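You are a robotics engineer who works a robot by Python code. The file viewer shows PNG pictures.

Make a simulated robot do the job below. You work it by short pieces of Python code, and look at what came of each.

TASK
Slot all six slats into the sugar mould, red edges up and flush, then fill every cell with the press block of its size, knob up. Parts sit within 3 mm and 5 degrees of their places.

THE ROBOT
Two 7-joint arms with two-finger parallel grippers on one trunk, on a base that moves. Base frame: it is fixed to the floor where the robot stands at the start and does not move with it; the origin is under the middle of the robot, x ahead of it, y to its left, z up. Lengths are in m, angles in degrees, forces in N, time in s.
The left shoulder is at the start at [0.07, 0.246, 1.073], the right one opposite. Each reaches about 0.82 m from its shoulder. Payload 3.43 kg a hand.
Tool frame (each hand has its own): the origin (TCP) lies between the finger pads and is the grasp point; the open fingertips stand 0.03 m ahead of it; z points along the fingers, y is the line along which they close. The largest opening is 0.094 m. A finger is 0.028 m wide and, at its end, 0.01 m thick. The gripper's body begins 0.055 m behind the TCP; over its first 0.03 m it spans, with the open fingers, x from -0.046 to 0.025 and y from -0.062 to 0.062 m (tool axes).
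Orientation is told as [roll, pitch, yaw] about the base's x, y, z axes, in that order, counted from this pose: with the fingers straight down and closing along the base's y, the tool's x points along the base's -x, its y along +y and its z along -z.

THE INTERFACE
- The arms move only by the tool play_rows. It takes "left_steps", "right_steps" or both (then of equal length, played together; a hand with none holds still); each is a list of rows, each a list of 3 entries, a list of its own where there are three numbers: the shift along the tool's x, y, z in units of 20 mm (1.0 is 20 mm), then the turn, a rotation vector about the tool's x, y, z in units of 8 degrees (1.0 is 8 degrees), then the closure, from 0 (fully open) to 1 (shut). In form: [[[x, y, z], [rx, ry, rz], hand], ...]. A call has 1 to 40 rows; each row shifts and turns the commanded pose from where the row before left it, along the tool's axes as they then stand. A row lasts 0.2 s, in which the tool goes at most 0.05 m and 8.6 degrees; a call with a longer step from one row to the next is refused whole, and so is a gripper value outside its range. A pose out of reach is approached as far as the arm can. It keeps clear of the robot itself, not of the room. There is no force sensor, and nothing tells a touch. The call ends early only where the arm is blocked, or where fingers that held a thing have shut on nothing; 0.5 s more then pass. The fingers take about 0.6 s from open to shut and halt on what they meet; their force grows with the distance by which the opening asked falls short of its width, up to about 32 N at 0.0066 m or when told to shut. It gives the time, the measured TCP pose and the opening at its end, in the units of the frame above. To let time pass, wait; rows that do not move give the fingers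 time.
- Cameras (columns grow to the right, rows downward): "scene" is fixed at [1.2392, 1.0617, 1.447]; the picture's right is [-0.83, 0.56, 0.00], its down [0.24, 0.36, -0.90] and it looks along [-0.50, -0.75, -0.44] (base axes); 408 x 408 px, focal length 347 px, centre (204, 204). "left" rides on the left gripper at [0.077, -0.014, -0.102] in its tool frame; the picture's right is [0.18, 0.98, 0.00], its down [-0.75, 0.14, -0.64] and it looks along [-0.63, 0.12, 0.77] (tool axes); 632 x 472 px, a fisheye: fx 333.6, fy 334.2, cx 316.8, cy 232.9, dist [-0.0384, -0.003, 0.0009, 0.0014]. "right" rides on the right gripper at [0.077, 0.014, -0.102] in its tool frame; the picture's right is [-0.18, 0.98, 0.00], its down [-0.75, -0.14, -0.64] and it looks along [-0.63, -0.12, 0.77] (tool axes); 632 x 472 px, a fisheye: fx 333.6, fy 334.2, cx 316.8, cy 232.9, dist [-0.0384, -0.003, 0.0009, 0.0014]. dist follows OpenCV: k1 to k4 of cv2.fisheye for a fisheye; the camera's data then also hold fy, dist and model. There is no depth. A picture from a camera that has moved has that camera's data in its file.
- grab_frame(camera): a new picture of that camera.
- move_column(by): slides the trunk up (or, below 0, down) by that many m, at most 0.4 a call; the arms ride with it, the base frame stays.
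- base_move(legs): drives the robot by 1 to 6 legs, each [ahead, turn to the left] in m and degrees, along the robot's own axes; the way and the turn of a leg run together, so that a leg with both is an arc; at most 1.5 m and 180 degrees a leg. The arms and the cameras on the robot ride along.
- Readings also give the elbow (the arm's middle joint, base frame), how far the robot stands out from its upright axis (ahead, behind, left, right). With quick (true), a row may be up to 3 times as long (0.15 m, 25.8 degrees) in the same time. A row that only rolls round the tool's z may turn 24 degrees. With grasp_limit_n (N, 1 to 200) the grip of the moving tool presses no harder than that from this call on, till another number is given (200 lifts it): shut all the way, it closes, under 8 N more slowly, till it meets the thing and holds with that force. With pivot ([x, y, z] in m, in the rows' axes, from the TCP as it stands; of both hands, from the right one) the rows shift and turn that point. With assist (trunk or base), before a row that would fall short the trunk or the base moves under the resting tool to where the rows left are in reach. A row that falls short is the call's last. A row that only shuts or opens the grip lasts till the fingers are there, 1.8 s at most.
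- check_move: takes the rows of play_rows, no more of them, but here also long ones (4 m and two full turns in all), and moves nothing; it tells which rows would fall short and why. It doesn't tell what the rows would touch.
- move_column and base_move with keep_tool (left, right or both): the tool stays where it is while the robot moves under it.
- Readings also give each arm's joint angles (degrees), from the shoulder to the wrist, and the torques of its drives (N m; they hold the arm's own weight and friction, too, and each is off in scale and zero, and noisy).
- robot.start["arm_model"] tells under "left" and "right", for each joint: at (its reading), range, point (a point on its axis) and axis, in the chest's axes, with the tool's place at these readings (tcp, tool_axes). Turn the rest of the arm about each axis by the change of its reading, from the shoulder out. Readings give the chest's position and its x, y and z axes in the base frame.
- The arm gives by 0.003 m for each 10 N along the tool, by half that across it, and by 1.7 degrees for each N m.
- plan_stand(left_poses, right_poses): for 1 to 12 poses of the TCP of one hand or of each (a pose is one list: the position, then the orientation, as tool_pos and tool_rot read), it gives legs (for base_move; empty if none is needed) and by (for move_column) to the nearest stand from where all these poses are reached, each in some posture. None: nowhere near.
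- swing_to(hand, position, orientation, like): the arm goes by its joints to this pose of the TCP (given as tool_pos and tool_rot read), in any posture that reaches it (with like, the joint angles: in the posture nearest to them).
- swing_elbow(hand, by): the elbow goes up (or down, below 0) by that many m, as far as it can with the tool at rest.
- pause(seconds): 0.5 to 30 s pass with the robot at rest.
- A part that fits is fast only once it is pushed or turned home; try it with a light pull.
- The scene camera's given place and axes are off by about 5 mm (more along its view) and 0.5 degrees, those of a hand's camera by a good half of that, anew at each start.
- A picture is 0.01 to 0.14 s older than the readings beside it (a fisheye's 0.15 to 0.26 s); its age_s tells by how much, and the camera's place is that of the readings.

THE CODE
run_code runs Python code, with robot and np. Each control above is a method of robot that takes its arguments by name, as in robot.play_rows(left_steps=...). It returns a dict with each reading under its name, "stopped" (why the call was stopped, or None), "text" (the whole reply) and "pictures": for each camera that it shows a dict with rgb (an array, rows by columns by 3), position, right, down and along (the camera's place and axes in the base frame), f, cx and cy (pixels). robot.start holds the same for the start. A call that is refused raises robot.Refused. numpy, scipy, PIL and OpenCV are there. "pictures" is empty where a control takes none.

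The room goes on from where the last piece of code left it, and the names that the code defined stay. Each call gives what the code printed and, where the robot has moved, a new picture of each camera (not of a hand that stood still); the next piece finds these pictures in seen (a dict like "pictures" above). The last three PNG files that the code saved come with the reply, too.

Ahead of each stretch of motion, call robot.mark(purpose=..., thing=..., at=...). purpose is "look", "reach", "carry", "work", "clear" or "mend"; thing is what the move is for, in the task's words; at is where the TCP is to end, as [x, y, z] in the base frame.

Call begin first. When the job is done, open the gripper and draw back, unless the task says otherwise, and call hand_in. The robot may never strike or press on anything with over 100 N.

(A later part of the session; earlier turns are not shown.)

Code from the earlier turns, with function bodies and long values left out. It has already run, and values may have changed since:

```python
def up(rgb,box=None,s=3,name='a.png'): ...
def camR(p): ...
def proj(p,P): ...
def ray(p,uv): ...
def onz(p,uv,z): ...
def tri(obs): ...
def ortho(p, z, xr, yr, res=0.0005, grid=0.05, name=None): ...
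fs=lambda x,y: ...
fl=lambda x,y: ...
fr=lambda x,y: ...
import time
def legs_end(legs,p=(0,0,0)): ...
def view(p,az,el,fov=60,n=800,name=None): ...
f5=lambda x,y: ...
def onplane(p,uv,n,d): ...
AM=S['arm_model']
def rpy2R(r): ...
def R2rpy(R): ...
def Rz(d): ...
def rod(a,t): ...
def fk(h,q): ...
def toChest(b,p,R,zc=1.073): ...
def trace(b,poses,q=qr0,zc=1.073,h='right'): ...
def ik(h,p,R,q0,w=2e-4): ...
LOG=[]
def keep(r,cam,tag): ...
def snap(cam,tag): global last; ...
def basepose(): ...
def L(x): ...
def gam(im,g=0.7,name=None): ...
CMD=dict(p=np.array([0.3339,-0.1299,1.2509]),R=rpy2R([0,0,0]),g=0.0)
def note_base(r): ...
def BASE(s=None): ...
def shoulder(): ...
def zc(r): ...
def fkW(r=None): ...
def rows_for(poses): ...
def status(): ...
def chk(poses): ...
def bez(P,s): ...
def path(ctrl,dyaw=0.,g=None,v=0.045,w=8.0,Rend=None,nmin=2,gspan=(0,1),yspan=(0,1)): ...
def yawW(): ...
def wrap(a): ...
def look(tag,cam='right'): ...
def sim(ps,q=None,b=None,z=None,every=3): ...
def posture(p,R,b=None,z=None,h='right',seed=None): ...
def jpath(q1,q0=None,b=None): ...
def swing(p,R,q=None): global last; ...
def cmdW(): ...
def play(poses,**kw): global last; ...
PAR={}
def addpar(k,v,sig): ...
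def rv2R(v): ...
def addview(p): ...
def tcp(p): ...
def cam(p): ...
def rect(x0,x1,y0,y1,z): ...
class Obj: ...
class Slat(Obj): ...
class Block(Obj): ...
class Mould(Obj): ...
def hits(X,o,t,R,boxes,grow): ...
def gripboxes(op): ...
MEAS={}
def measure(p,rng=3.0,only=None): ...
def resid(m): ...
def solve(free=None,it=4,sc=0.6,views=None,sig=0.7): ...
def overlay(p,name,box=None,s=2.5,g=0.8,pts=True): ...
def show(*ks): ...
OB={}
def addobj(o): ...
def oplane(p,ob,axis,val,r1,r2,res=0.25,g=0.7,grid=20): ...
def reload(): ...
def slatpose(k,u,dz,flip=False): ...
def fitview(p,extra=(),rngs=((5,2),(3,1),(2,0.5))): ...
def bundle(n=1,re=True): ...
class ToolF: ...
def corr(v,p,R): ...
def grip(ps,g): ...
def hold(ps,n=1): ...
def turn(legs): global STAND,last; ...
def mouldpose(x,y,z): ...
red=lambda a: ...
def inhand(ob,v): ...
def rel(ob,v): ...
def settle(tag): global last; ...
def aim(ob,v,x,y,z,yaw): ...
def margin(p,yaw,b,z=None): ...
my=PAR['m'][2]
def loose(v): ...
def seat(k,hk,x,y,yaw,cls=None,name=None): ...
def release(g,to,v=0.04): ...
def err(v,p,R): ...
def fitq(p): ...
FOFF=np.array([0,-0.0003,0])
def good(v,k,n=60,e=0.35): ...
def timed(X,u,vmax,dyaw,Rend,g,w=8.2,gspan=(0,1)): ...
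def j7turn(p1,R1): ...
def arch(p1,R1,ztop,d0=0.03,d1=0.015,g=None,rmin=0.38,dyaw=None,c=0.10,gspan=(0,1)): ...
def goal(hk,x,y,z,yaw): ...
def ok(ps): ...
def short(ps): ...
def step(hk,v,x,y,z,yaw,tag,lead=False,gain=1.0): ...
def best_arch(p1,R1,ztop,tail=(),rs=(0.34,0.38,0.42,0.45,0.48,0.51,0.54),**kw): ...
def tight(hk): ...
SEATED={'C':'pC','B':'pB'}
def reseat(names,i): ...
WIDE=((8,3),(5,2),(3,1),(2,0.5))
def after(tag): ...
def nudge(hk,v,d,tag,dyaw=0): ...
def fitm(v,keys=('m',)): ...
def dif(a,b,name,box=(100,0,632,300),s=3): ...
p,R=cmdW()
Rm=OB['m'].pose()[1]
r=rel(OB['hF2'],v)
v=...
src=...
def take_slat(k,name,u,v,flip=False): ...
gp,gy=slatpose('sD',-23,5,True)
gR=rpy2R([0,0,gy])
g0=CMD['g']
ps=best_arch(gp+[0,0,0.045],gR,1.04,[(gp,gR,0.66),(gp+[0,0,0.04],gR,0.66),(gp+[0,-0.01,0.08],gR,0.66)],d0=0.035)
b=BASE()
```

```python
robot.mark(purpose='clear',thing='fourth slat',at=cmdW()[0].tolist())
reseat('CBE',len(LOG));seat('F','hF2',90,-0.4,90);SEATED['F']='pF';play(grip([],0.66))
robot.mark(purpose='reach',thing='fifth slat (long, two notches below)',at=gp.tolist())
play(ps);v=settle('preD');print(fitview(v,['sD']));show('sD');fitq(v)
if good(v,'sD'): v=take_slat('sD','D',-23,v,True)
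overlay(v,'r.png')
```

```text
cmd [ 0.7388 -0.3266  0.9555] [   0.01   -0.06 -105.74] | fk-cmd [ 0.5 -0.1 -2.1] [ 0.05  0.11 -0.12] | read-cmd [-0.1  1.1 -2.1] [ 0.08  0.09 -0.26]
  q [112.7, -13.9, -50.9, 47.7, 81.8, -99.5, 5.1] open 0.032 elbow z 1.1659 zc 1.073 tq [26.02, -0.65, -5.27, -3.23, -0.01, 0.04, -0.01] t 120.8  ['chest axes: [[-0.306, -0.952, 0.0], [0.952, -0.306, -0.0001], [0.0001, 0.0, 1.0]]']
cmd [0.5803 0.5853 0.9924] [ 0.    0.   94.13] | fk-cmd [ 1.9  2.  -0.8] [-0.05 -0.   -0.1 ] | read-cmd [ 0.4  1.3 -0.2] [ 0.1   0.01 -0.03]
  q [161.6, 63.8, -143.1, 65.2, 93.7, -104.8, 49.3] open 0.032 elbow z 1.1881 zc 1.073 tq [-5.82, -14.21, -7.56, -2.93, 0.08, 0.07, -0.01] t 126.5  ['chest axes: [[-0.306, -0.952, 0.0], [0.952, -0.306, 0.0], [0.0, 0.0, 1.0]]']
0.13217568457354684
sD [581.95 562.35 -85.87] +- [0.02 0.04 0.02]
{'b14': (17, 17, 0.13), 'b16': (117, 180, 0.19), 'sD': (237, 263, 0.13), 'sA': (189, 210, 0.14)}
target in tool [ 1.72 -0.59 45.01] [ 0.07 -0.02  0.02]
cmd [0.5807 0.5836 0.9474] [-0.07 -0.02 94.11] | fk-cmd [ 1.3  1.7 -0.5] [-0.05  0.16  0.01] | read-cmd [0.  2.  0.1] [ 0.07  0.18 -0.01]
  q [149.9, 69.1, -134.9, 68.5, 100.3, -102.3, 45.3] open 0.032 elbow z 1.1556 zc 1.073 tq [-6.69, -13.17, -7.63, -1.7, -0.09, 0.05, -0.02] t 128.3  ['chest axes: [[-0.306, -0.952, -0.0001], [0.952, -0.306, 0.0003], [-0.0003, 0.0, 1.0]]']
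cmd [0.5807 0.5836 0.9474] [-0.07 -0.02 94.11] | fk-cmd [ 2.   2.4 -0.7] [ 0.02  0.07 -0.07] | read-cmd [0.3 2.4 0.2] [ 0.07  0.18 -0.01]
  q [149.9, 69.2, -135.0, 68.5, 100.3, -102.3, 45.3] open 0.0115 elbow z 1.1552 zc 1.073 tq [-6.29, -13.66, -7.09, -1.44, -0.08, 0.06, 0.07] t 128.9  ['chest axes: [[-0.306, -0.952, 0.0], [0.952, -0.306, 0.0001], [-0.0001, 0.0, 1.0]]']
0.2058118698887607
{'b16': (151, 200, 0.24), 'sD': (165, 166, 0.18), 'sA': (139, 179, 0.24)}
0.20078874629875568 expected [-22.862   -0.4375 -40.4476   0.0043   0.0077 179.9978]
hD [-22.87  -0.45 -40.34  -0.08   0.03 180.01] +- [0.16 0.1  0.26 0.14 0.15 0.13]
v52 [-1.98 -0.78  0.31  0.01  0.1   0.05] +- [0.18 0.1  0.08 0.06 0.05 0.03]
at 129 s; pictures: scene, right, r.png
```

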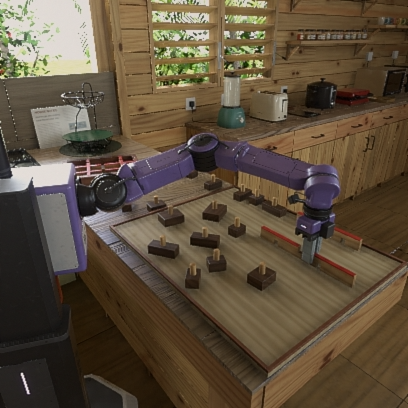

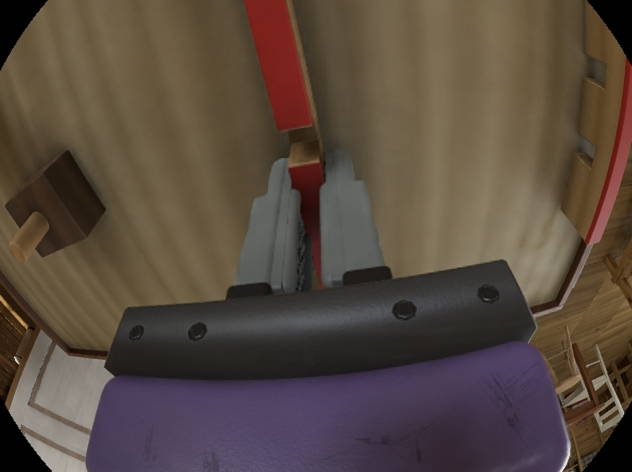

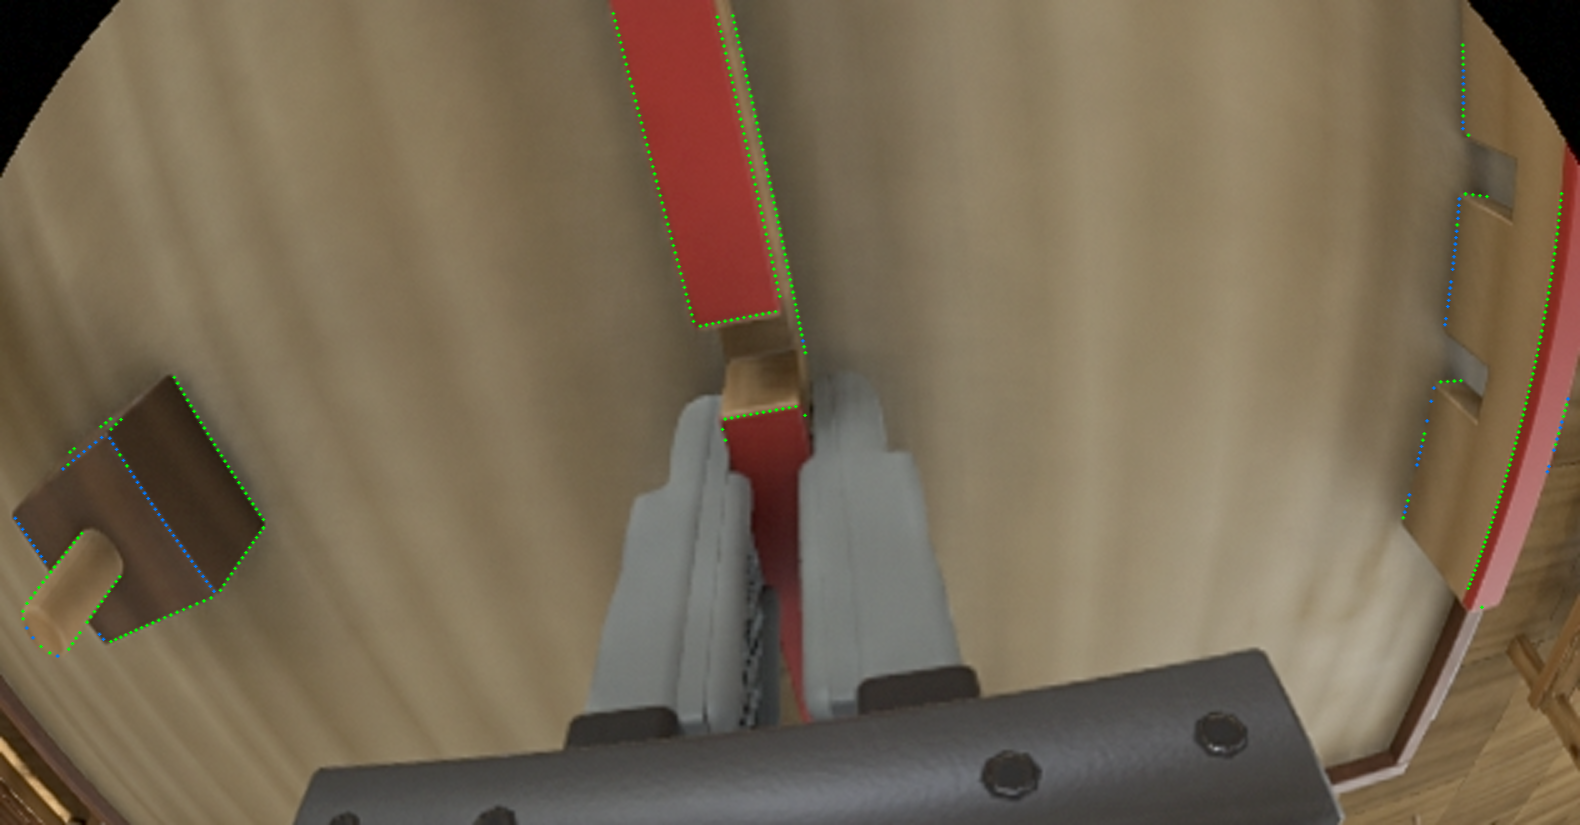

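```python
pe,_=goal('hD2',0,60,-36,0)
robot.mark(purpose='carry',thing='fifth slat, to its long slots in the mould',at=pe.tolist())
p,R=cmdW();ps=path([p+[0,0,0.07],p+[-0.003,-0.025,0.08]],v=0.035);assert ok(ps);play(ps)
turn([[0,274-BASE()[2]]])
v=loose(look('carryD'));fitview(v,(),WIDE);print(fitview(v,['hD2']));show('hD2');fitq(v)
p1,R1=goal('hD2',0.3,60,12,0)
ps=best_arch(p1,R1,1.035,[(pe,R1,1)],d0=0.0);assert ps
def seated(v): print({n:rel(OB[k],v).round(1).tolist() for n,k in SEATED.items()})
play(ps);v=settle('hoverD');print(fitview(v,['hD2']+list(SEATED.values())),rel(OB['hD2'],v));seated(v);fitq(v);show('hD2','v%d'%v['i']);overlay(v,'m.png')
assert good(v,'m',100,0.5)
v=step('hD2',v,0.3,59.9,2.3,0,'rimD',gain=0.8);overlay(v,'r.png')
```

```text
4 rows: every row is in reach
cmd [0.5777 0.5586 1.0274] [-0.07 -0.02 94.11] | fk-cmd [ 2.5  0.9 -0.3] [ 0.06  0.18 -0.01] | read-cmd [ 0.6  0.1 -1.2] [ 0.07  0.18 -0.01]
  q [152.4, 60.0, -139.1, 68.8, 98.1, -110.8, 52.2] open 0.0114 elbow z 1.1971 zc 1.073 tq [-5.45, -14.09, -7.52, -2.16, -0.1, -0.1, 0.09] t 130.4  ['chest axes: [[-0.3061, -0.952, 0.0001], [0.952, -0.3061, 0.0004], [-0.0004, 0.0002, 1.0]]']
base [  1.2368   0.2037 274.1099]
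cmd [0.4922 0.2862 1.0274] [ -0.07  -0.02 116.08] | fk-cmd [ 1.7  2.1 -0.1] [ 0.27 -0.01 -0.08] | read-cmd [ 1.9  3.4 -0.4] [ 0.35 -0.08 -0.18]
  q [151.4, 60.7, -139.3, 68.5, 99.4, -111.7, 52.6] open 0.0114 elbow z 1.192 zc 1.073 tq [-5.57, -13.68, -7.68, -2.16, -0.06, 0.04, 0.02] t 132.3  []
0.20979596219849278
hD2 [-22.85  -0.47 -40.39  -0.14   0.03 180.  ] +- [0.16 0.08 0.26 0.11 0.14 0.08]
{'b7': (104, 172, 0.26), 'b8': (88, 101, 0.48), 'b9': (102, 128, 0.33), 'b11': (117, 123, 0.23), 'b12': (75, 106, 0.11), 'b14': (74, 74, 0.18), 'b16': (29, 30, 0.17), 'hD2': (156, 166, 0.12)}
arch rmin 0.38 30 rows [(0.34, False), (0.38, False)]
cmd [ 0.8238 -0.4345  1.0023] [  0.14  -0.03 -16.03] | fk-cmd [ 4.2  2.1 -3.3] [ 0.18  0.11 -0.01] | read-cmd [ 2.5  1.7 -5.3] [0.22 0.18 0.03]
  q [106.9, -7.1, -80.6, 52.5, 111.0, -116.4, -75.7] open 0.0114 elbow z 1.1531 zc 1.073 tq [24.12, -1.21, -6.64, -1.55, -0.19, -0.12, 0.09] t 139.1  ['chest axes: [[0.07, -0.9975, -0.0003], [0.9975, 0.07, 0.0], [0.0, -0.0003, 1.0]]']
0.1489409411285007 [ 0.7804 56.5335  7.3341 -0.2404 -0.2718 -0.2247]
{'C': [0.2, 11.8, -35.2, 0.2, -0.1, 0.2], 'B': [-53.9, -0.8, -35.2, 0.2, -0.0, 89.8], 'E': [0.3, -60.4, -35.1, -0.1, -0.0, -0.0], 'F': [90.0, -0.4, -34.8, 0.0, 0.0, 90.0]}
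{'m': (280, 302, 0.2), 'pC_51': (218, 237, 0.16), 'pB_51': (156, 183, 0.16), 'pE_51': (218, 218, 0.1), 'hD2': (155, 166, 0.23)}
hD2 [-22.86  -0.42 -40.37  -0.11   0.04 180.01] +- [0.15 0.07 0.25 0.1  0.14 0.07]
v54 [-2.38  1.32  0.05  0.05 -0.   -0.13] +- [0.1  0.11 0.12 0.05 0.05 0.03]
cmd [ 0.8233 -0.4369  0.9973] [ -0.05  -0.25 -15.85] | fk-cmd [ 3.5  1.6 -4.2] [ 0.19 -0.13  0.27] | read-cmd [ 2.   2.9 -6.2] [ 0.23 -0.12  0.15]
  q [106.4, -6.4, -80.2, 51.7, 111.1, -115.7, -76.3] open 0.0114 elbow z 1.1482 zc 1.073 tq [24.32, -1.48, -6.82, -1.08, -0.08, 0.04, 0.0] t 140.6  ['chest axes: [[0.07, -0.9975, -0.0002], [0.9975, 0.07, 0.0], [0.0, -0.0002, 1.0]]']
>> rimD 0.15 [ 0.33 59.71  1.69 -0.14  0.26  0.28]
at 141 s; pictures: scene, right, left, m.png, r.png
```

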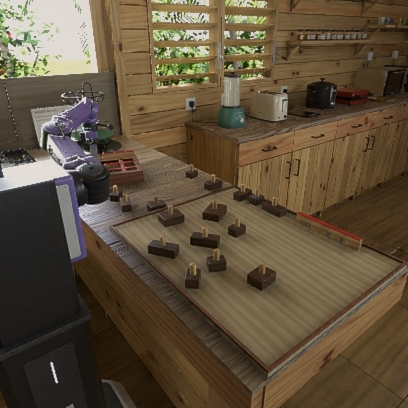

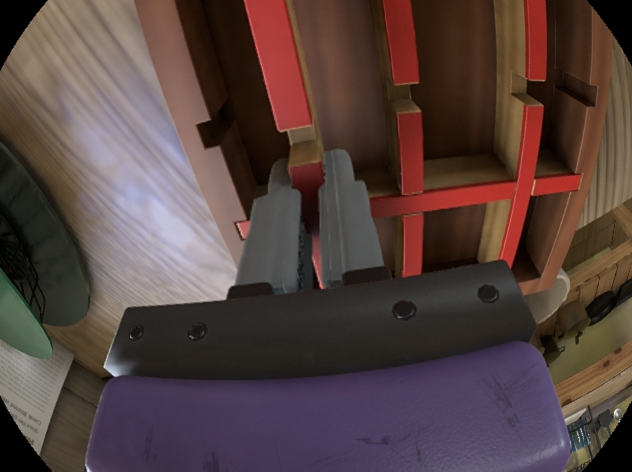

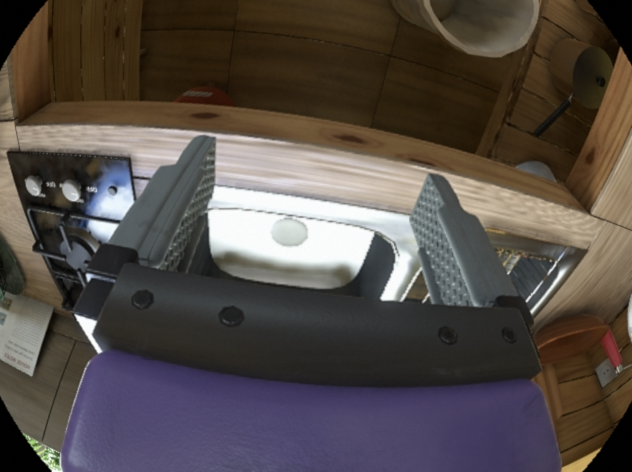

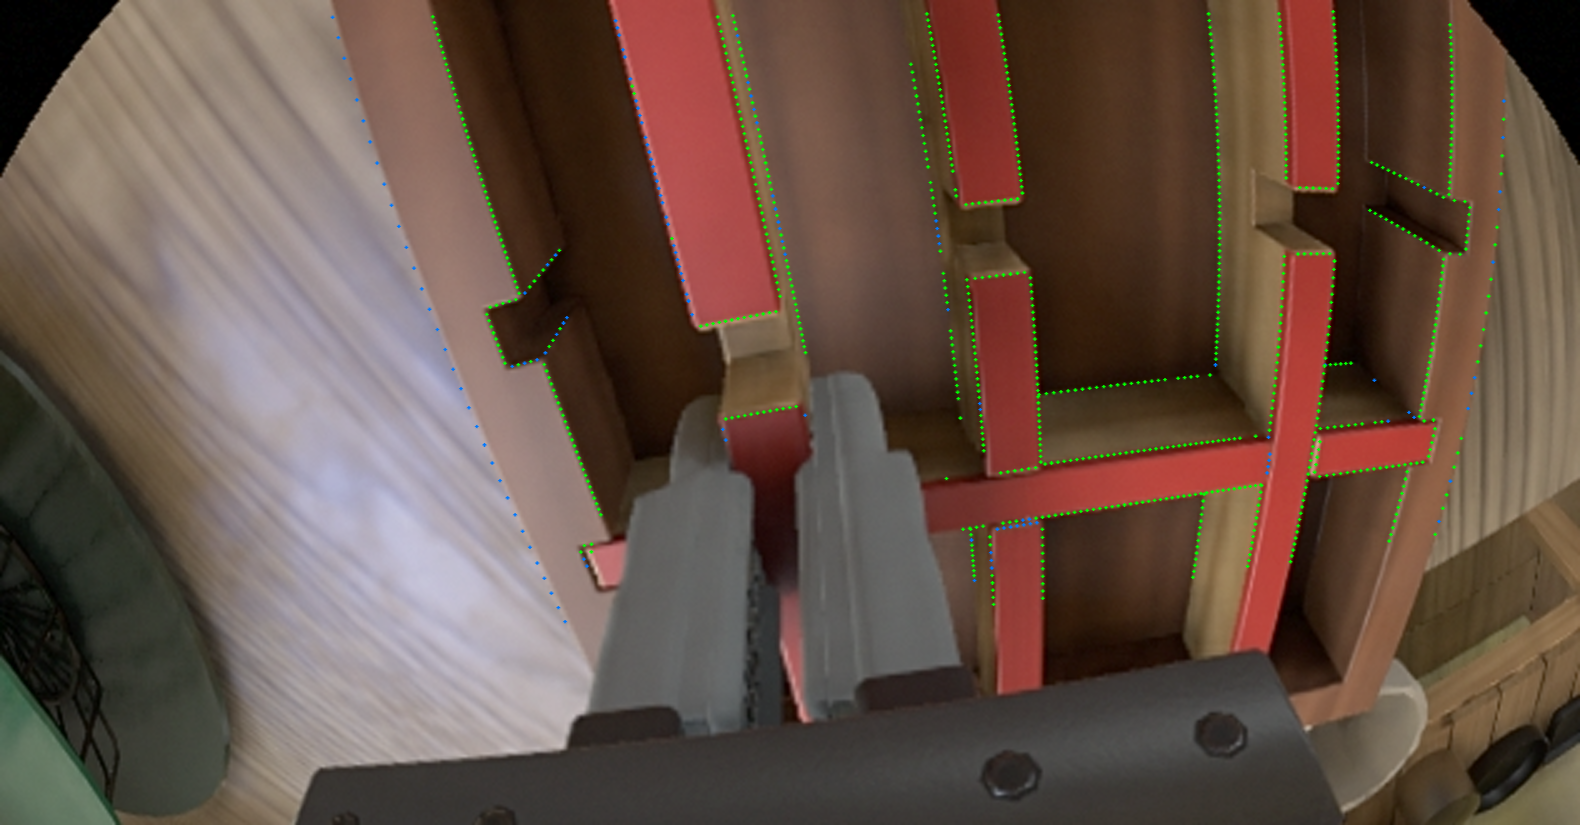

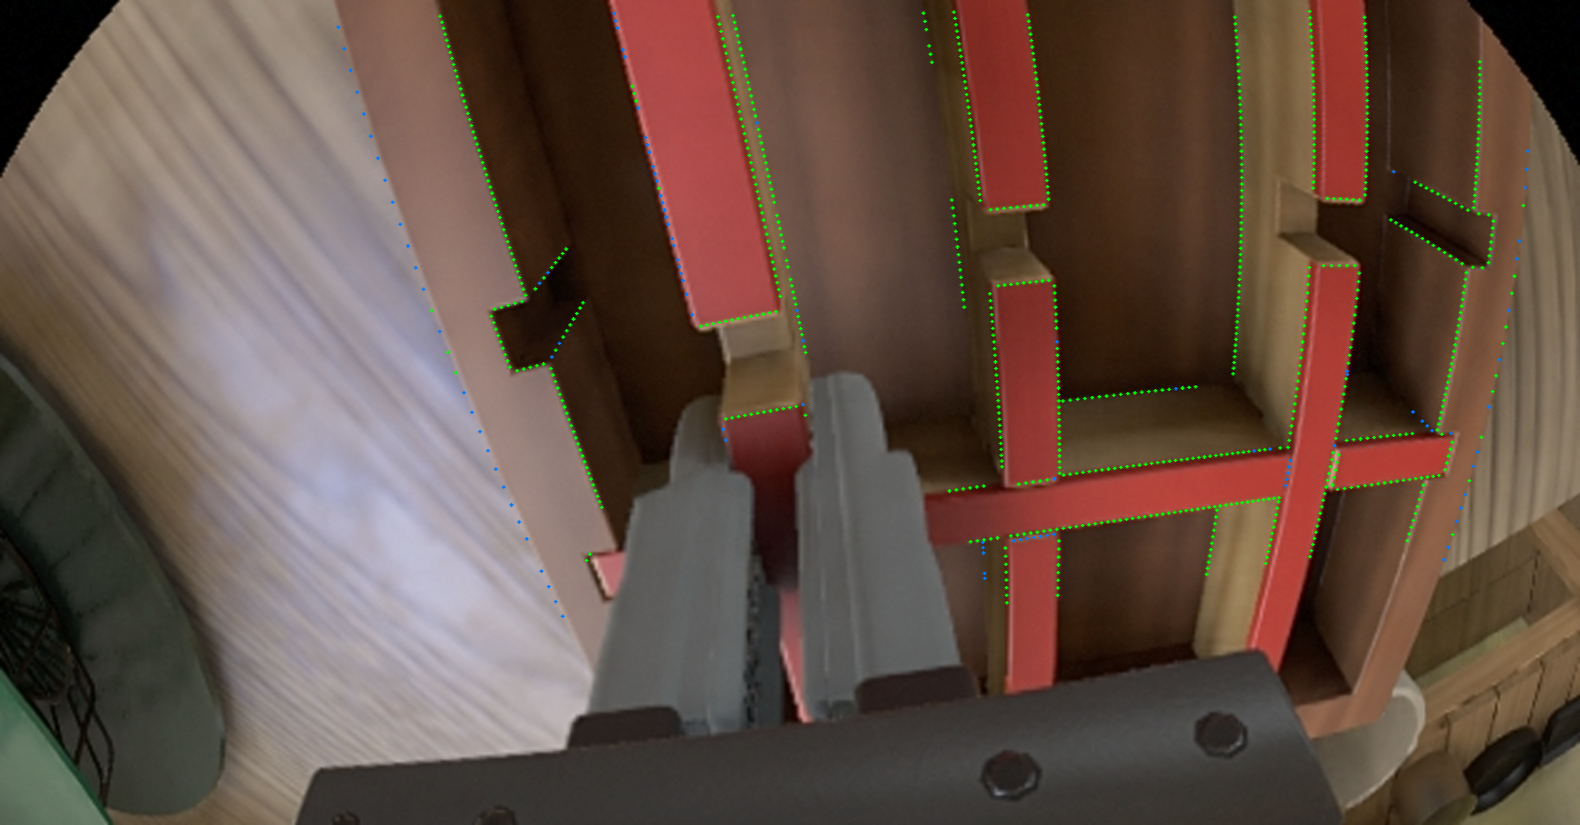

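```python
v=step('hD2',v,0.1,59.8,0.8,0,'rimD2',gain=0.8)
```

```text
cmd [ 0.8237 -0.4371  0.9963] [ -0.16  -0.04 -16.08] | fk-cmd [ 4.4  1.  -3.3] [0.53 0.   0.1 ] | read-cmd [ 2.2  1.3 -4.9] [ 0.55 -0.11 -0.02]
  q [106.3, -6.4, -80.2, 51.2, 110.8, -115.8, -75.4] open 0.0114 elbow z 1.1503 zc 1.073 tq [24.47, -1.05, -7.29, -1.57, -0.15, -0.03, 0.09] t 141.6  ['chest axes: [[0.07, -0.9975, -0.0003], [0.9975, 0.07, 0.0001], [0.0, -0.0003, 1.0]]']
>> rimD2 0.15 [ 0.33 59.81  1.47 -0.34 -0.24 -0.22]
at 142 s; pictures: scene
```

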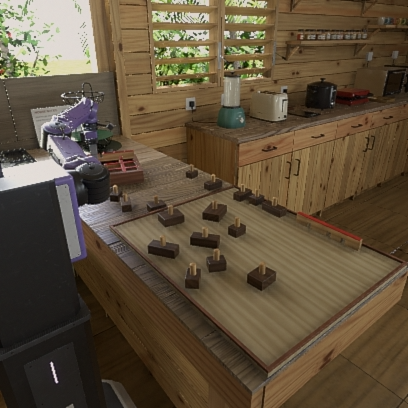

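```python
v=nudge('hD2',v,[0,0,-0.8],'rimD3',0.17)
```

```text
cmd [ 0.8237 -0.4371  0.9955] [ -0.16  -0.04 -15.91] | fk-cmd [ 3.3  1.2 -2.6] [ 0.51  0.05 -0.12] | read-cmd [ 0.6  2.4 -4.2] [ 0.58 -0.02 -0.29]
  q [106.3, -6.3, -80.2, 51.2, 110.7, -115.7, -75.5] open 0.0114 elbow z 1.1503 zc 1.073 tq [24.25, -0.88, -7.01, -1.37, -0.09, 0.05, -0.01] t 142.7  ['chest axes: [[0.07, -0.9975, -0.0003], [0.9975, 0.07, 0.0001], [0.0, -0.0003, 1.0]]']
>> rimD3 0.16 [ 1.3  59.71  0.9  -0.3  -0.21 -0.21]
at 143 s; pictures: scene
```

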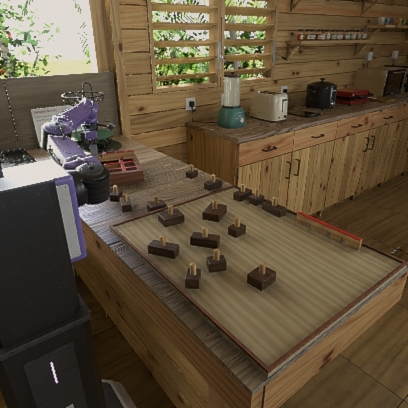

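```python
p,R=cmdW();Rm=OB['m'].pose()[1];R1=Rz(0.15)@R
play([(p+Rm@np.array([-1.2,0.2,-0.5])/1e3,R1,1),(p+Rm@np.array([-1.3,0.2,-2.0])/1e3,R1,1),(p+Rm@np.array([-1.3,0.2,-4.5])/1e3,R1,1)]);v=settle('inD');fitview(v,['hD2']);r=rel(OB['hD2'],v);print(r);status()
```

```text
cmd [ 0.8249 -0.4376  0.991 ] [ -0.16  -0.04 -15.76] | fk-cmd [ 2.9  1.7 -2.9] [0.56 0.04 0.06] | read-cmd [ 0.2  1.9 -3.7] [ 0.61  0.08 -0.04]
  q [105.9, -6.6, -80.1, 51.7, 110.6, -115.1, -76.3] open 0.0114 elbow z 1.1439 zc 1.073 tq [24.41, -1.84, -6.89, -1.14, 0.0, 0.08, -0.06] t 144.2  ['chest axes: [[0.07, -0.9975, -0.0002], [0.9975, 0.07, 0.0001], [0.0, -0.0002, 1.0]]']
[-0.0891 59.6377 -3.5414 -0.3764 -0.287   0.231 ]
cmd [ 0.8249 -0.4376  0.991 ] [ -0.16  -0.04 -15.76] | fk-cmd [ 2.9  1.7 -2.9] [0.56 0.04 0.06] | read-cmd [ 0.2  1.9 -3.8] [ 0.61  0.08 -0.04]
  q [105.9, -6.6, -80.1, 51.7, 110.6, -115.1, -76.3] open 0.0114 elbow z 1.1439 zc 1.073 tq [25.28, -1.13, -7.03, -1.61, 0.04, -0.05, 0.02] t 144.7  []
at 145 s; pictures: scene, right
```

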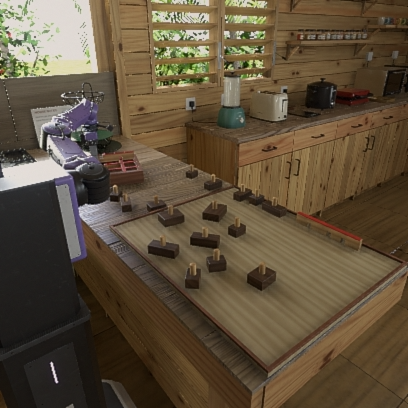

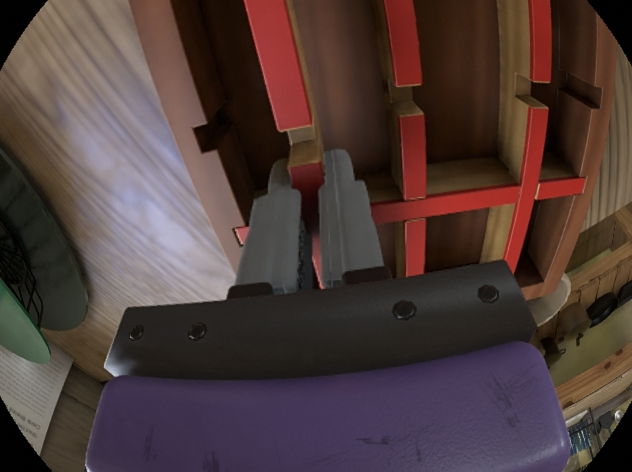

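```python
v=step('hD2',v,0.1,59.7,-23,0,'midD',gain=0.5);r=rel(OB['hD2'],v)
if r[2]<-20.5 and abs(r[4])<0.7:
    v=step('hD2',v,0.2,59.7,-36.8,0,'homeD',gain=0.6)
show('hD2');overlay(v,'r.png')
gp,gy=slatpose('sA',-33,5);b=BASE();print(gp,gy)
for z in(1.073,1.12,1.16):
  for h in(230,236,242): print(z,h,margin(gp+[0,0,0.075],gy,(b[0],b[1],h),z),margin(gp,gy,(b[0],b[1],h),z))
```

```text
cmd [ 0.8246 -0.4374  0.9717] [ -0.35  -0.19 -15.87] | fk-cmd [ 3.6  1.2 -3. ] [ 0.24 -0.05  0.22] | read-cmd [ 0.6  1.7 -3.9] [ 0.36 -0.01 -0.03]
  q [103.2, -7.8, -81.9, 54.0, 113.2, -113.3, -78.6] open 0.0113 elbow z 1.1366 zc 1.073 tq [24.4, -0.84, -7.16, -1.07, -0.08, -0.01, 0.03] t 145.8  ['chest axes: [[0.07, -0.9975, -0.0003], [0.9975, 0.07, 0.0001], [-0.0001, -0.0003, 1.0]]']
>> midD 0.16 [  0.07  59.94 -23.29   0.06   0.08   0.13]
cmd [ 0.8246 -0.4373  0.9581] [ -0.32  -0.14 -15.95] | fk-cmd [ 3.3  1.6 -2.6] [ 0.32 -0.01  0.25] | read-cmd [-0.   1.8 -2. ] [ 0.32 -0.05  0.15]
  q [102.0, -8.2, -81.7, 54.9, 113.0, -111.7, -79.8] open 0.0113 elbow z 1.1317 zc 1.073 tq [23.29, -0.96, -6.74, -0.89, 0.11, 0.07, 0.0] t 147.2  ['chest axes: [[0.07, -0.9975, 0.0], [0.9975, 0.07, -0.0001], [0.0001, 0.0, 1.0]]']
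>> homeD 0.17 [ -0.23  59.73 -35.5    0.07  -0.     0.19]
hD2 [-22.78  -0.37 -40.6   -0.06   0.07 180.05] +- [0.13 0.04 0.21 0.06 0.14 0.05]
[0.4269 0.4822 0.9474] 94.13207424812771
1.073 230 e 0.1 m 25(j1) r0.618 ez1.19 j7  104 e 0.1 m 27(j1) r0.606 ez1.18 j7   97
1.073 236 e 0.1 m 19(j1) r0.617 ez1.19 j7   98 e 0.0 m 19(j1) r0.605 ez1.18 j7   92
1.073 242 e 0.1 m 18(j1) r0.620 ez1.18 j7   94 e 0.1 m 18(j1) r0.607 ez1.17 j7   85
1.12 230 e 0.1 m 25(j1) r0.610 ez1.23 j7   99 e 0.1 m 31(j1) r0.603 ez1.21 j7   94
1.12 236 e 0.1 m 19(j1) r0.608 ez1.24 j7   93 e 0.1 m 20(j1) r0.601 ez1.22 j7   90
1.12 242 e 0.1 m 18(j1) r0.611 ez1.23 j7   88 e 0.1 m 18(j1) r0.604 ez1.21 j7   83
1.16 230 e 0.1 m 28(j1) r0.605 ez1.27 j7   96 e 0.1 m 36(j1) r0.603 ez1.24 j7   92
1.16 236 e 0.0 m 19(j1) r0.603 ez1.27 j7   91 e 0.1 m 23(j1) r0.602 ez1.24 j7   89
1.16 242 e 0.0 m 18(j1) r0.606 ez1.26 j7   85 e 0.1 m 19(j1) r0.604 ez1.23 j7   83
at 148 s; pictures: scene, right, r.png
```

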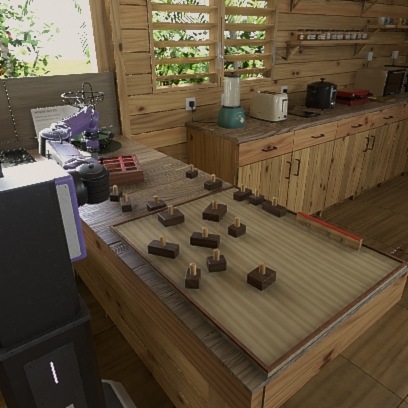

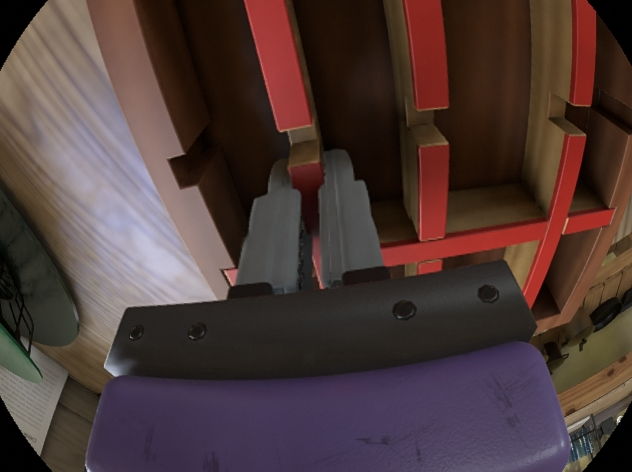

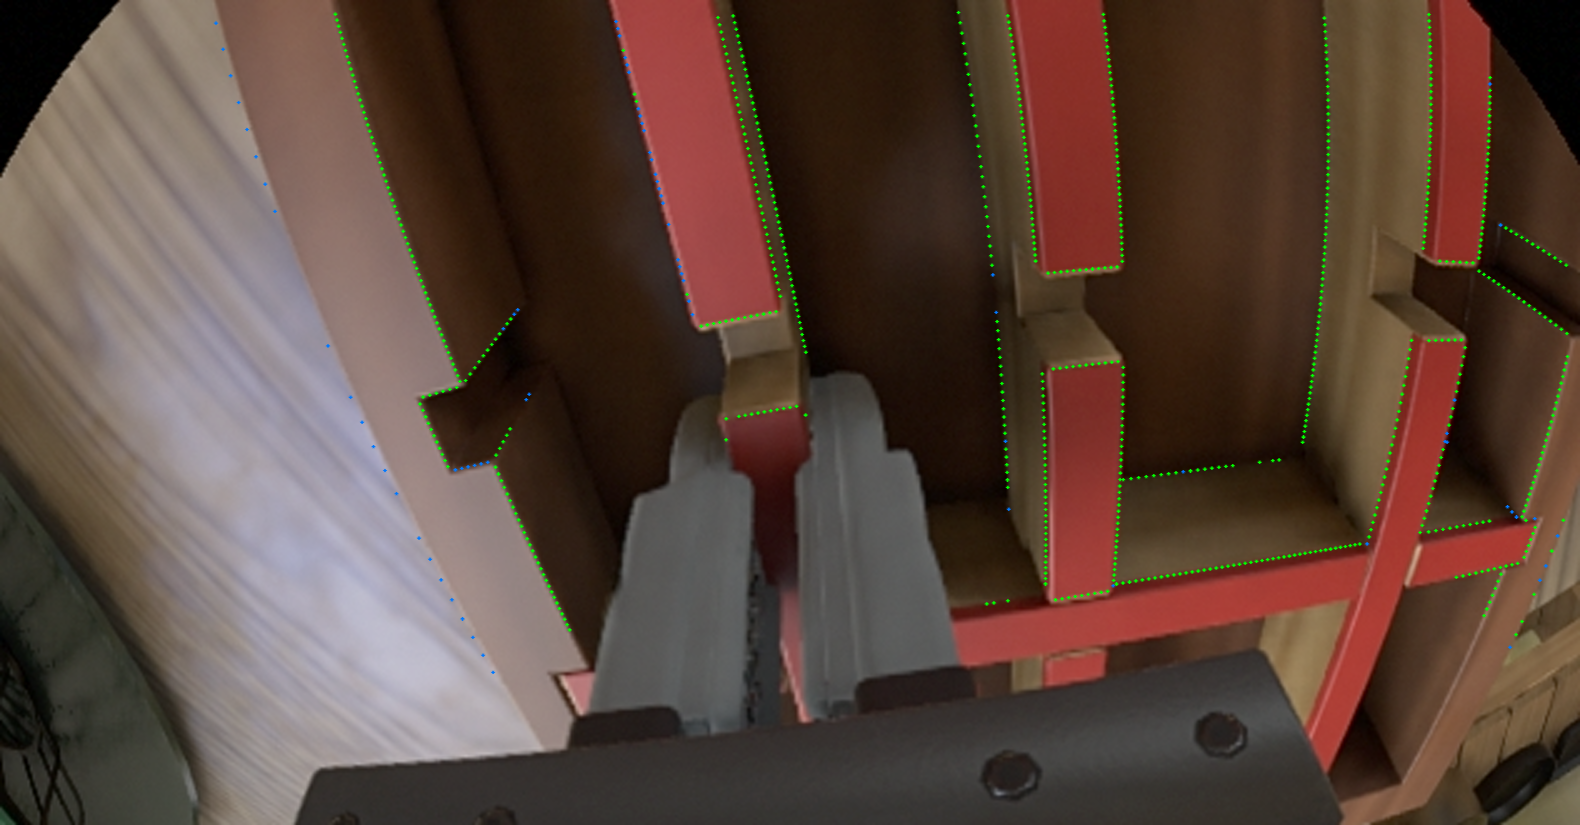

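```python
t0=time.time()
RS=np.array([0.26,0.28,0.31,0.35,0.40,0.45,0.50,0.54,0.57,0.59,0.605]);AZ=np.arange(-150,51,10.)
lo_,hi_=np.array(AM['right']['range']).T;MG=np.zeros((len(RS),len(AZ)))
for i,r in enumerate(RS):
    for j,az in enumerate(AZ):
        m=99
        for z in(0.965,1.03):
            p=np.array([0.07+r*np.cos(np.radians(az)),-0.246+r*np.sin(np.radians(az)),z]);q,e=posture(p,rpy2R([0,0,az+20]),(0,0,0),1.073)
            m=min(m,np.minimum(q-lo_,hi_-q)[:6].min() if e<1e-3 else -10)
            if m<0: break
        MG[i,j]=m
print(time.time()-t0);print('     ',' '.join('%4d'%a for a in AZ))
for r,row in zip(RS,MG): print('%.3f'%r,' '.join('%4d'%a for a in row))
lm=[p for p in LOG if p['tag']=='leftM2'][0]
print('bottle foot',onz(cam(lm),(580,238),0.895))
show(*['size%d'%k for k in range(1,17)],'blk')
```

```text
40.17321062088013
      -150 -140 -130 -120 -110 -100  -90  -80  -70  -60  -50  -40  -30  -20  -10    0   10   20   30   40   50
0.260  -10    1    3    3    3    3    3    3    2    1  -10  -10  -10    4    4    4    4    4    4    4    4
0.280  -10    1    7    7    7    7    7    7    6    2    1  -10  -10    7    8    8    8    8    8    8    8
0.310  -10    1    8   14   14   14   14   14   12    8    4    2  -10   14   13    7   10   13   14   14   14
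0.350  -10  -10    6   15   16   16   17   17   17   15   11    8    4   16    1    7   11   14   15   16   16
0.400  -10  -10    3   13   15   16   16   17   17   17   16   14   10   10    5    9   13   15   16   16   17
0.450  -10  -10  -10   11   14   15   16   17   17   17   17   17   17   15   12   11   15   16   17   16   14
0.500  -10  -10  -10    4   13   15   16   16   17   17   18   18   19   19   20   21   19   18   16   14   10
0.540  -10  -10  -10  -10   10   14   16   16   17   18   19   22   26   28   29   22   19   17   14   11    5
0.570  -10  -10  -10  -10    1   14   15   17   18   19   25   30   33   36   30   22   18   16   12    7    1
0.590  -10  -10  -10  -10  -10   10   16   17   19   25   32   37   37   37   31   22   18   14    9    2  -10
0.605  -10  -10  -10  -10  -10  -10   16   18   22   22   22   22   22   22   22   22   17   12    5  -10  -10
bottle foot [ 1.413  -0.8643  0.895 ]
size1 [45.59 32.64] +- [0.66 0.58]
size2 [69.93 31.58] +- [0.57 0.41]
size3 [45.86 32.94] +- [0.18 0.2 ]
size4 [69.58 33.17] +- [0.38 0.26]
size5 [58.19 46.98] +- [0.38 0.44]
size6 [69.88 33.36] +- [0.32 0.29]
size7 [46.32 34.68] +- [0.58 0.67]
size8 [81.56 33.89] +- [0.55 0.35]
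size9 [81.73 57.18] +- [0.24 0.21]
size10 [69.48 57.59] +- [0.28 0.39]
size11 [45.85 33.12] +- [0.24 0.33]
size12 [81.57 33.88] +- [0.33 0.25]
size13 [81.33 33.66] +- [0.79 0.42]
size14 [45.76 33.72] +- [0.39 0.17]
size15 [46.4  32.62] +- [0.66 0.52]
size16 [57.59 45.81] +- [0.22 0.1 ]
blk [26.74  7.44 27.93] +- [0.07 0.04 0.09]
at 148 s; pictures: none, as the robot has not moved
```

```python
from scipy.optimize import linear_sum_assignment
import itertools
CX=[(-102,84),(-24,48),(48,72),(120,48)];CY=[(-84,36),(-24,60),(36,36),(84,36)]
CELLS={(i,j):dict(x=CX[i][0],y=CY[j][0],size=(CX[i][1],CY[j][1])) for i in range(4) for j in range(4)}
SIZE={k:tuple(int(round((s+2.4)/12)*12) for s in PAR['size%d'%k]) for k in range(1,17)};print(SIZE)
BP=np.array([PAR['b%d'%k][:2]/1e3 for k in range(1,17)]);CK=list(CELLS);CP=np.array([mouldpose(CELLS[c]['x'],CELLS[c]['y'],0)[:2] for c in CK])
FIT=np.array([[sorted(SIZE[k])==sorted(CELLS[c]['size']) for c in CK] for k in range(1,17)]);print(FIT.sum(0),FIT.sum(1))
def polar(P,b):
    s=(Rz(b[2])@[0.0699,-0.2463,0])[:2]+b[:2];d=np.atleast_2d(P)[:,:2]-s;return np.linalg.norm(d,axis=1),wrap(np.degrees(np.arctan2(d[:,1],d[:,0]))-b[2])
def reach(P,b):
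    r,az=polar(P,b)
    return (r<=0.597)&(r>=np.interp(az,[-70,-55,-30,0],[0.31,0.35,0.39,0.40]))&(az>=np.interp(r,[0.45,0.54,0.597],[-119,-109,-97]))&(az<=np.interp(r,[0.5,0.597],[25,14]))
ST={}
for bx in np.arange(1.22,1.37,0.02):
  for by in np.arange(-0.10,0.27,0.02):
    for h in np.arange(205,290,3.):
        b=np.array([bx,by,h]);rb,rc=reach(BP,b),reach(CP,b)
        if rc.any(): ST.setdefault((rb.tobytes(),rc.tobytes()),[]).append(b)
L=[(np.frombuffer(k[0],bool),np.frombuffer(k[1],bool),v) for k,v in ST.items()]
L=[a for a in L if not any((a is not c) and (c[0]>=a[0]).all() and (c[1]>=a[1]).all() for c in L)];print(len(L))
def nmatch(M): i,j=linear_sum_assignment(-1.*M);return int(M[i,j].sum())
for a in sorted(L,key=lambda a:-nmatch(np.outer(a[0],a[1])&FIT)):
    print(np.mean(a[2],0).round(2),len(a[2]),nmatch(np.outer(a[0],a[1])&FIT),list(np.where(a[0])[0]+1).__repr__().replace('np.int64','').replace('(','').replace(')',''),' '.join('%d%d'%CK[j] for j in np.where(a[1])[0]))
```

```text
{1: (48, 36), 2: (72, 36), 3: (48, 36), 4: (72, 36), 5: (60, 48), 6: (72, 36), 7: (48, 36), 8: (84, 36), 9: (84, 60), 10: (72, 60), 11: (48, 36), 12: (84, 36), 13: (84, 36), 14: (48, 36), 15: (48, 36), 16: (60, 48)}
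[3 1 3 3 6 2 6 6 3 1 3 3 6 2 6 6] [6 3 6 3 2 3 6 3 1 1 6 3 3 6 6 2]
69
[  1.23   0.05 246.  ] 3 8 [1, 2, 6, 7, 8, 9, 11, 12] 00 01 02 03 10 11 12 13 20 21 22 23 30 31 32 33
[  1.26  -0.02 235.  ] 1 8 [1, 2, 6, 7, 9, 11, 12, 14] 01 02 11 12 13 20 21 22 23 30 31 32 33
[  1.26   0.02 238.  ] 1 8 [1, 2, 6, 7, 9, 11, 12, 14] 00 01 02 10 11 12 13 20 21 22 23 30 31 32
[  1.28  -0.1  229.  ] 1 8 [1, 2, 9, 10, 11, 12, 13, 14] 01 02 03 11 12 13 21 22 23 30 31 32 33
[  1.36  -0.08 226.  ] 3 8 [5, 9, 10, 11, 12, 13, 14, 15] 00 01 02 10 11 12 13 20 21 22 30 31
[  1.36  -0.09 227.5 ] 2 8 [5, 9, 10, 11, 12, 13, 14, 15] 01 02 03 10 11 12 13 20 21 22 30 31 32
[  1.36  -0.04 232.  ] 1 8 [5, 9, 10, 11, 12, 13, 14, 15] 00 01 02 03 10 11 12 20 21 22 30 31
[  1.26   0.07 239.5 ] 2 7 [2, 6, 7, 8, 9, 11, 12, 14] 00 01 10 11 12 20 21 22 30 31
[  1.28  -0.06 229.  ] 1 7 [1, 2, 6, 9, 11, 12, 13, 14] 01 02 11 12 13 20 21 22 23 30 31 32 33
[  1.28  -0.04 235.  ] 1 7 [1, 2, 6, 9, 11, 12, 13] 01 02 03 11 12 13 20 21 22 23 30 31 32 33
[  1.3   -0.06 226.  ] 1 7 [2, 9, 10, 11, 12, 13, 14, 15] 00 01 10 11 12 20 21 22 23 30 31 32
[  1.3   -0.06 229.  ] 1 7 [2, 9, 10, 11, 12, 13, 14, 15] 01 02 10 11 12 13 20 21 22 23 30 31 32
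[  1.3   -0.06 232.  ] 1 7 [2, 9, 10, 11, 12, 13, 14] 01 02 03 11 12 13 20 21 22 23 30 31 32 33
[  1.3   -0.05 236.5 ] 2 7 [1, 2, 9, 10, 11, 12, 13] 01 02 03 11 12 13 20 21 22 23 30 31 32 33
[  1.33  -0.04 231.  ] 3 7 [9, 10, 11, 12, 13, 14, 15] 00 01 02 10 11 12 13 20 21 22 30 31 32
[  1.32   0.02 241.  ] 1 7 [2, 9, 10, 11, 12, 13, 14] 00 01 02 03 10 11 12 13 20 21 22 30 31 32
[  1.34  -0.08 229.  ] 1 7 [9, 10, 11, 12, 13, 14, 15] 01 02 03 10 11 12 13 20 21 22 23 30 31 32
[  1.36  -0.09 230.5 ] 2 7 [5, 9, 10, 11, 12, 13, 14] 01 02 03 10 11 12 13 20 21 22 23 30 31 32
[  1.36  -0.04 235.  ] 1 7 [5, 9, 10, 11, 12, 13, 14] 00 01 02 03 10 11 12 13 20 21 22 30 31 32
[  1.24  -0.08 229.  ] 1 6 [1, 2, 6, 7, 9, 11, 12, 13, 14] 11 12 13 21 22 23 30 31 32 33
[  1.24  -0.06 226.  ] 1 6 [1, 2, 6, 7, 9, 11, 12, 14, 15] 11 12 20 21 22 23 30 31 32 33
[  1.24  -0.02 226.  ] 1 6 [1, 2, 6, 7, 9, 11, 12, 14, 15, 16] 10 11 20 21 22 30 31 32
[  1.24   0.02 230.  ] 3 6 [1, 2, 6, 7, 8, 9, 11, 12, 14, 16] 10 11 20 21 22 30 31 32
[  1.24   0.   235.  ] 1 6 [1, 2, 6, 7, 8, 9, 11, 12, 14] 10 11 12 13 20 21 22 23 30 31 32 33
[  1.26  -0.08 223.  ] 1 6 [1, 2, 6, 9, 11, 12, 13, 14, 15] 11 12 20 21 22 23 30 31 32 33
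[  1.26  -0.02 229.  ] 1 6 [1, 2, 6, 7, 9, 11, 12, 14, 15] 10 11 12 20 21 22 23 30 31 32
[  1.28  -0.08 235.  ] 1 6 [1, 2, 6, 9, 10, 11, 12] 02 03 11 12 13 21 22 23 30 31 32 33
[  1.28   0.02 232.  ] 1 6 [2, 6, 9, 11, 12, 14, 15] 00 10 11 12 20 21 22 30 31
[  1.3   -0.02 232.  ] 1 6 [2, 9, 11, 12, 14, 15] 00 01 02 10 11 12 13 20 21 22 30 31 32
[  1.3   -0.02 235.  ] 1 6 [2, 9, 11, 12, 13, 14] 00 01 02 10 11 12 13 20 21 22 23 30 31 32
[  1.3   0.  241. ] 1 6 [2, 6, 9, 11, 12, 13] 01 02 03 10 11 12 13 20 21 22 23 30 31 32
[  1.3    0.06 235.  ] 1 6 [2, 6, 9, 11, 12, 14, 15, 16] 00 01 10 11 20 21 30 31
[  1.32  -0.09 236.5 ] 2 6 [2, 5, 9, 10, 11, 12, 13] 02 03 11 12 13 21 22 23 30 31 32 33
[  1.32  -0.08 241.  ] 1 6 [1, 2, 5, 9, 10, 11, 12] 02 03 11 12 13 21 22 23 30 31 32 33
[  1.32  -0.04 232.  ] 1 6 [9, 10, 11, 12, 13, 14] 00 01 02 10 11 12 13 20 21 22 23 30 31 32
[  1.32   0.02 244.  ] 1 6 [2, 9, 10, 11, 12, 13] 00 01 02 03 10 11 12 13 20 21 22 23 30 31 32
[  1.34  -0.08 236.71] 7 6 [5, 9, 10, 11, 12, 13] 01 02 03 11 12 13 20 21 22 23 30 31 32 33
[  1.36   0.02 229.  ] 1 6 [9, 10, 11, 12, 13, 14, 15, 16] 00 01 10 11 20 21 30
[  1.36   0.22 268.  ] 1 6 [3, 5, 9, 10, 11, 12] 00 01 10 11 20 21 30
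[  1.26  -0.08 220.  ] 1 5 [2, 6, 9, 11, 12, 13, 14, 15] 10 11 20 21 22 30 31 32
[  1.26   0.1  238.  ] 1 5 [2, 6, 7, 8, 9, 11, 12, 14, 16] 00 10 11 20 21 30 31
[  1.28  -0.1  223.  ] 1 5 [2, 9, 10, 11, 12, 13, 14, 15] 11 12 20 21 22 23 30 31 32 33
[  1.3   0.  238. ] 1 5 [2, 9, 11, 12, 14] 00 01 02 03 10 11 12 13 20 21 22 23 30 31 32
[  1.35   0.25 281.  ] 3 5 [3, 4, 5, 9, 10] 00 01 10 11 20 21 30
[  1.22  -0.01 224.5 ] 4 4 [1, 2, 6, 7, 8, 9, 11, 12, 14, 15, 16] 20 21 30 31 32
[  1.26   0.06 232.  ] 1 4 [2, 6, 7, 8, 9, 11, 12, 14, 15, 16] 10 11 20 21 30 31
[  1.28  -0.08 226.  ] 1 4 [2, 9, 11, 12, 13, 14, 15] 11 12 13 20 21 22 23 30 31 32 33
[  1.28   0.22 247.  ] 1 4 [3, 6, 7, 8, 9, 11, 14, 16] 00 10 20 30
[  1.28   0.24 253.  ] 1 4 [2, 3, 6, 7, 8, 9, 11, 14] 00 10 20 30
[  1.3    0.26 262.  ] 1 4 [3, 6, 9, 11, 12] 00 10 20 30
[  1.3    0.26 274.  ] 1 4 [5, 6, 9, 11] 00 01 10 11 20 21 30
[  1.35   0.21 278.5 ] 2 4 [3, 5, 9, 10] 00 01 02 10 11 12 20 21 30 31
[  1.36   0.14 244.  ] 1 4 [3, 9, 10, 11, 12, 14, 15] 00 01 10 20 30
[  1.36   0.18 252.  ] 3 4 [3, 5, 9, 10, 11, 12, 14] 00 01 10 20 30
[  1.36   0.22 283.  ] 1 4 [3, 4, 5, 10] 00 01 02 10 11 12 20 21 30 31
[  1.25   0.21 242.8 ] 5 3 [2, 3, 6, 7, 8, 9, 11, 16] 10 20 30
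[  1.3    0.17 239.5 ] 2 3 [3, 6, 9, 11, 12, 14, 16] 10 20 30
[  1.32  -0.04 220.  ] 1 3 [9, 11, 12, 13, 14, 15, 16] 10 11 20 21 30 31
[  1.32   0.02 268.  ] 1 3 [1, 2, 5] 02 03 11 12 13 20 21 22 23 30 31 32 33
[  1.32   0.1  271.  ] 1 3 [2, 9, 10] 01 02 03 10 11 12 13 20 21 22 23 30 31 32 33
[  1.33   0.12 270.  ] 3 3 [5, 9, 10] 00 01 02 03 10 11 12 13 20 21 22 23 30 31 32
[  1.34   0.13 238.  ] 10 3 [3, 9, 11, 12, 14, 15, 16] 00 10 20 30
[  1.36   0.18 280.  ] 1 3 [3, 5, 10] 00 01 02 03 10 11 12 20 21 22 30 31
[  1.36   0.2  289.  ] 1 3 [3, 4, 5] 00 01 02 03 10 11 12 20 21 22 30 31
[  1.32   0.07 271.  ] 2 2 [2, 5] 01 02 03 11 12 13 20 21 22 23 30 31 32 33
[  1.34   0.08 271.  ] 1 2 [5, 10] 01 02 03 10 11 12 13 20 21 22 23 30 31 32 33
[  1.36   0.01 218.5 ] 2 2 [3, 5, 9, 10, 11, 12, 13, 14, 15, 16] 10 20 30
[  1.36   0.17 242.8 ] 5 2 [3, 5, 9, 11, 12, 14, 15, 16] 00 10 20
[  1.36   0.14 286.  ] 3 2 [3, 5] 00 01 02 03 10 11 12 13 20 21 22 23 30 31 32
at 148 s; pictures: none, as the robot has not moved
```

```python
def reach(P,b):
    r,az=polar(P,b)
    return (r<=0.595)&(r>=np.interp(az,[-70,-50,-30,-15,25],[0.30,0.33,0.36,0.315,0.315]))&(az>=np.interp(r,[0.45,0.54,0.597],[-118,-108,-96]))&(az<=np.interp(r,[0.5,0.597],[27,17]))
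FB=[int(sum(1<<j for j in range(16) if FIT[i,j])) for i in range(16)]
from functools import lru_cache
def masks(b):
    return int((reach(BP,b)*(1<<np.arange(16))).sum()),int((reach(CP,b)*(1<<np.arange(16))).sum())
@lru_cache(None)
def bits(m): return np.array([(m>>i)&1 for i in range(16)],bool)
@lru_cache(None)
def score(ms):
    M=np.zeros((16,16));
    for a,c in zip(ms[:-1],ms[1:]): M=np.maximum(M,0.9*(np.outer(bits(a[0]),bits(c[1]))&FIT))
    for a in ms: M=np.maximum(M,1.*(np.outer(bits(a[0]),bits(a[1]))&FIT))
    i,j=linear_sum_assignment(-M);w=M[i,j];return int((w==1).sum()+min((w==0.9).sum(),len(ms)-1)),int((w==1).sum())
rng_=np.random.default_rng(0);t0=time.time();res={2:[],3:[],4:[]}
inside=lambda b:1.225<=b[0]<=1.36 and -0.09<=b[1]<=0.27 and 212<=b[2]<=285
while time.time()-t0<50:
    b=np.array([rng_.uniform(1.225,1.33),rng_.uniform(-0.09,0.12),rng_.uniform(222,262)]);ch=[b];legs=[];ms=[masks(b)]
    for n in(2,3,4):
        lg=[rng_.uniform(-0.16,0.16)*(rng_.random()<0.6),rng_.uniform(-30,30)];b=legs_end([lg],b)
        if not inside(b): break
        ch.append(b);legs.append(lg);ms.append(masks(b));s=score(tuple(ms))
        if s[0]>=12: res[n].append((s,np.array(ch),np.array(legs)))
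for n in res:
    res[n].sort(key=lambda r:(-r[0][0],-r[0][1]));print(n,len(res[n]))
    for r in res[n][:6]: print(r[0],r[1].round(3).tolist(),r[2].round(2).tolist())
```

```text
2 86
(13, 13) [[1.259, -0.046, 232.891], [1.339, 0.055, 230.117]] [[-0.13, -2.77]]
(13, 13) [[1.28, -0.062, 230.651], [1.354, 0.02, 224.874]] [[-0.11, -5.78]]
(13, 13) [[1.33, 0.049, 232.941], [1.246, -0.059, 231.39]] [[0.14, -1.55]]
(12, 12) [[1.276, -0.078, 226.97], [1.354, -0.001, 222.293]] [[-0.11, -4.68]]
(12, 12) [[1.265, -0.046, 230.611], [1.358, 0.082, 237.476]] [[-0.16, 6.86]]
(12, 12) [[1.274, -0.059, 232.141], [1.347, 0.039, 233.821]] [[-0.12, 1.68]]
3 1373
(15, 14) [[1.243, -0.065, 236.058], [1.343, 0.051, 222.744], [1.343, 0.051, 240.647]] [[-0.15, -13.31], [-0.0, 17.9]]
(15, 14) [[1.236, -0.089, 228.492], [1.341, 0.008, 217.088], [1.341, 0.008, 239.225]] [[-0.14, -11.4], [-0.0, 22.14]]
(14, 14) [[1.247, -0.055, 229.201], [1.274, -0.029, 219.012], [1.357, 0.075, 243.752]] [[-0.04, -10.19], [-0.13, 24.74]]
(14, 14) [[1.239, -0.081, 238.906], [1.266, -0.05, 219.493], [1.35, 0.029, 226.889]] [[-0.04, -19.41], [-0.12, 7.4]]
(14, 14) [[1.259, -0.046, 232.891], [1.339, 0.055, 230.117], [1.339, 0.055, 251.701]] [[-0.13, -2.77], [0.0, 21.58]]
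(14, 14) [[1.265, -0.087, 234.131], [1.346, 0.004, 222.37], [1.346, 0.004, 234.673]] [[-0.12, -11.76], [-0.0, 12.3]]
4 3451
(15, 15) [[1.239, -0.081, 238.906], [1.266, -0.05, 219.493], [1.35, 0.029, 226.889], [1.35, 0.029, 241.934]] [[-0.04, -19.41], [-0.12, 7.4], [-0.0, 15.04]]
(15, 14) [[1.288, -0.027, 229.902], [1.288, -0.027, 248.105], [1.342, 0.059, 227.585], [1.244, -0.064, 235.094]] [[0.0, 18.2], [-0.1, -20.52], [0.16, 7.51]]
(15, 14) [[1.236, -0.089, 228.492], [1.341, 0.008, 217.088], [1.341, 0.008, 239.225], [1.341, 0.008, 231.127]] [[-0.14, -11.4], [-0.0, 22.14], [0.0, -8.1]]
(15, 14) [[1.236, -0.084, 240.96], [1.278, -0.029, 223.75], [1.335, 0.022, 219.955], [1.316, 0.0, 235.642]] [[-0.07, -17.21], [-0.08, -3.79], [0.03, 15.69]]
(15, 14) [[1.236, 0.015, 244.112], [1.236, 0.015, 224.817], [1.336, 0.126, 231.004], [1.336, 0.126, 256.585]] [[-0.0, -19.29], [-0.15, 6.19], [0.0, 25.58]]
(15, 14) [[1.323, 0.024, 243.583], [1.326, 0.028, 222.101], [1.23, -0.087, 238.631], [1.23, -0.087, 215.47]] [[-0.01, -21.48], [0.15, 16.53], [-0.0, -23.16]]
at 148 s; pictures: none, as the robot has not moved
```

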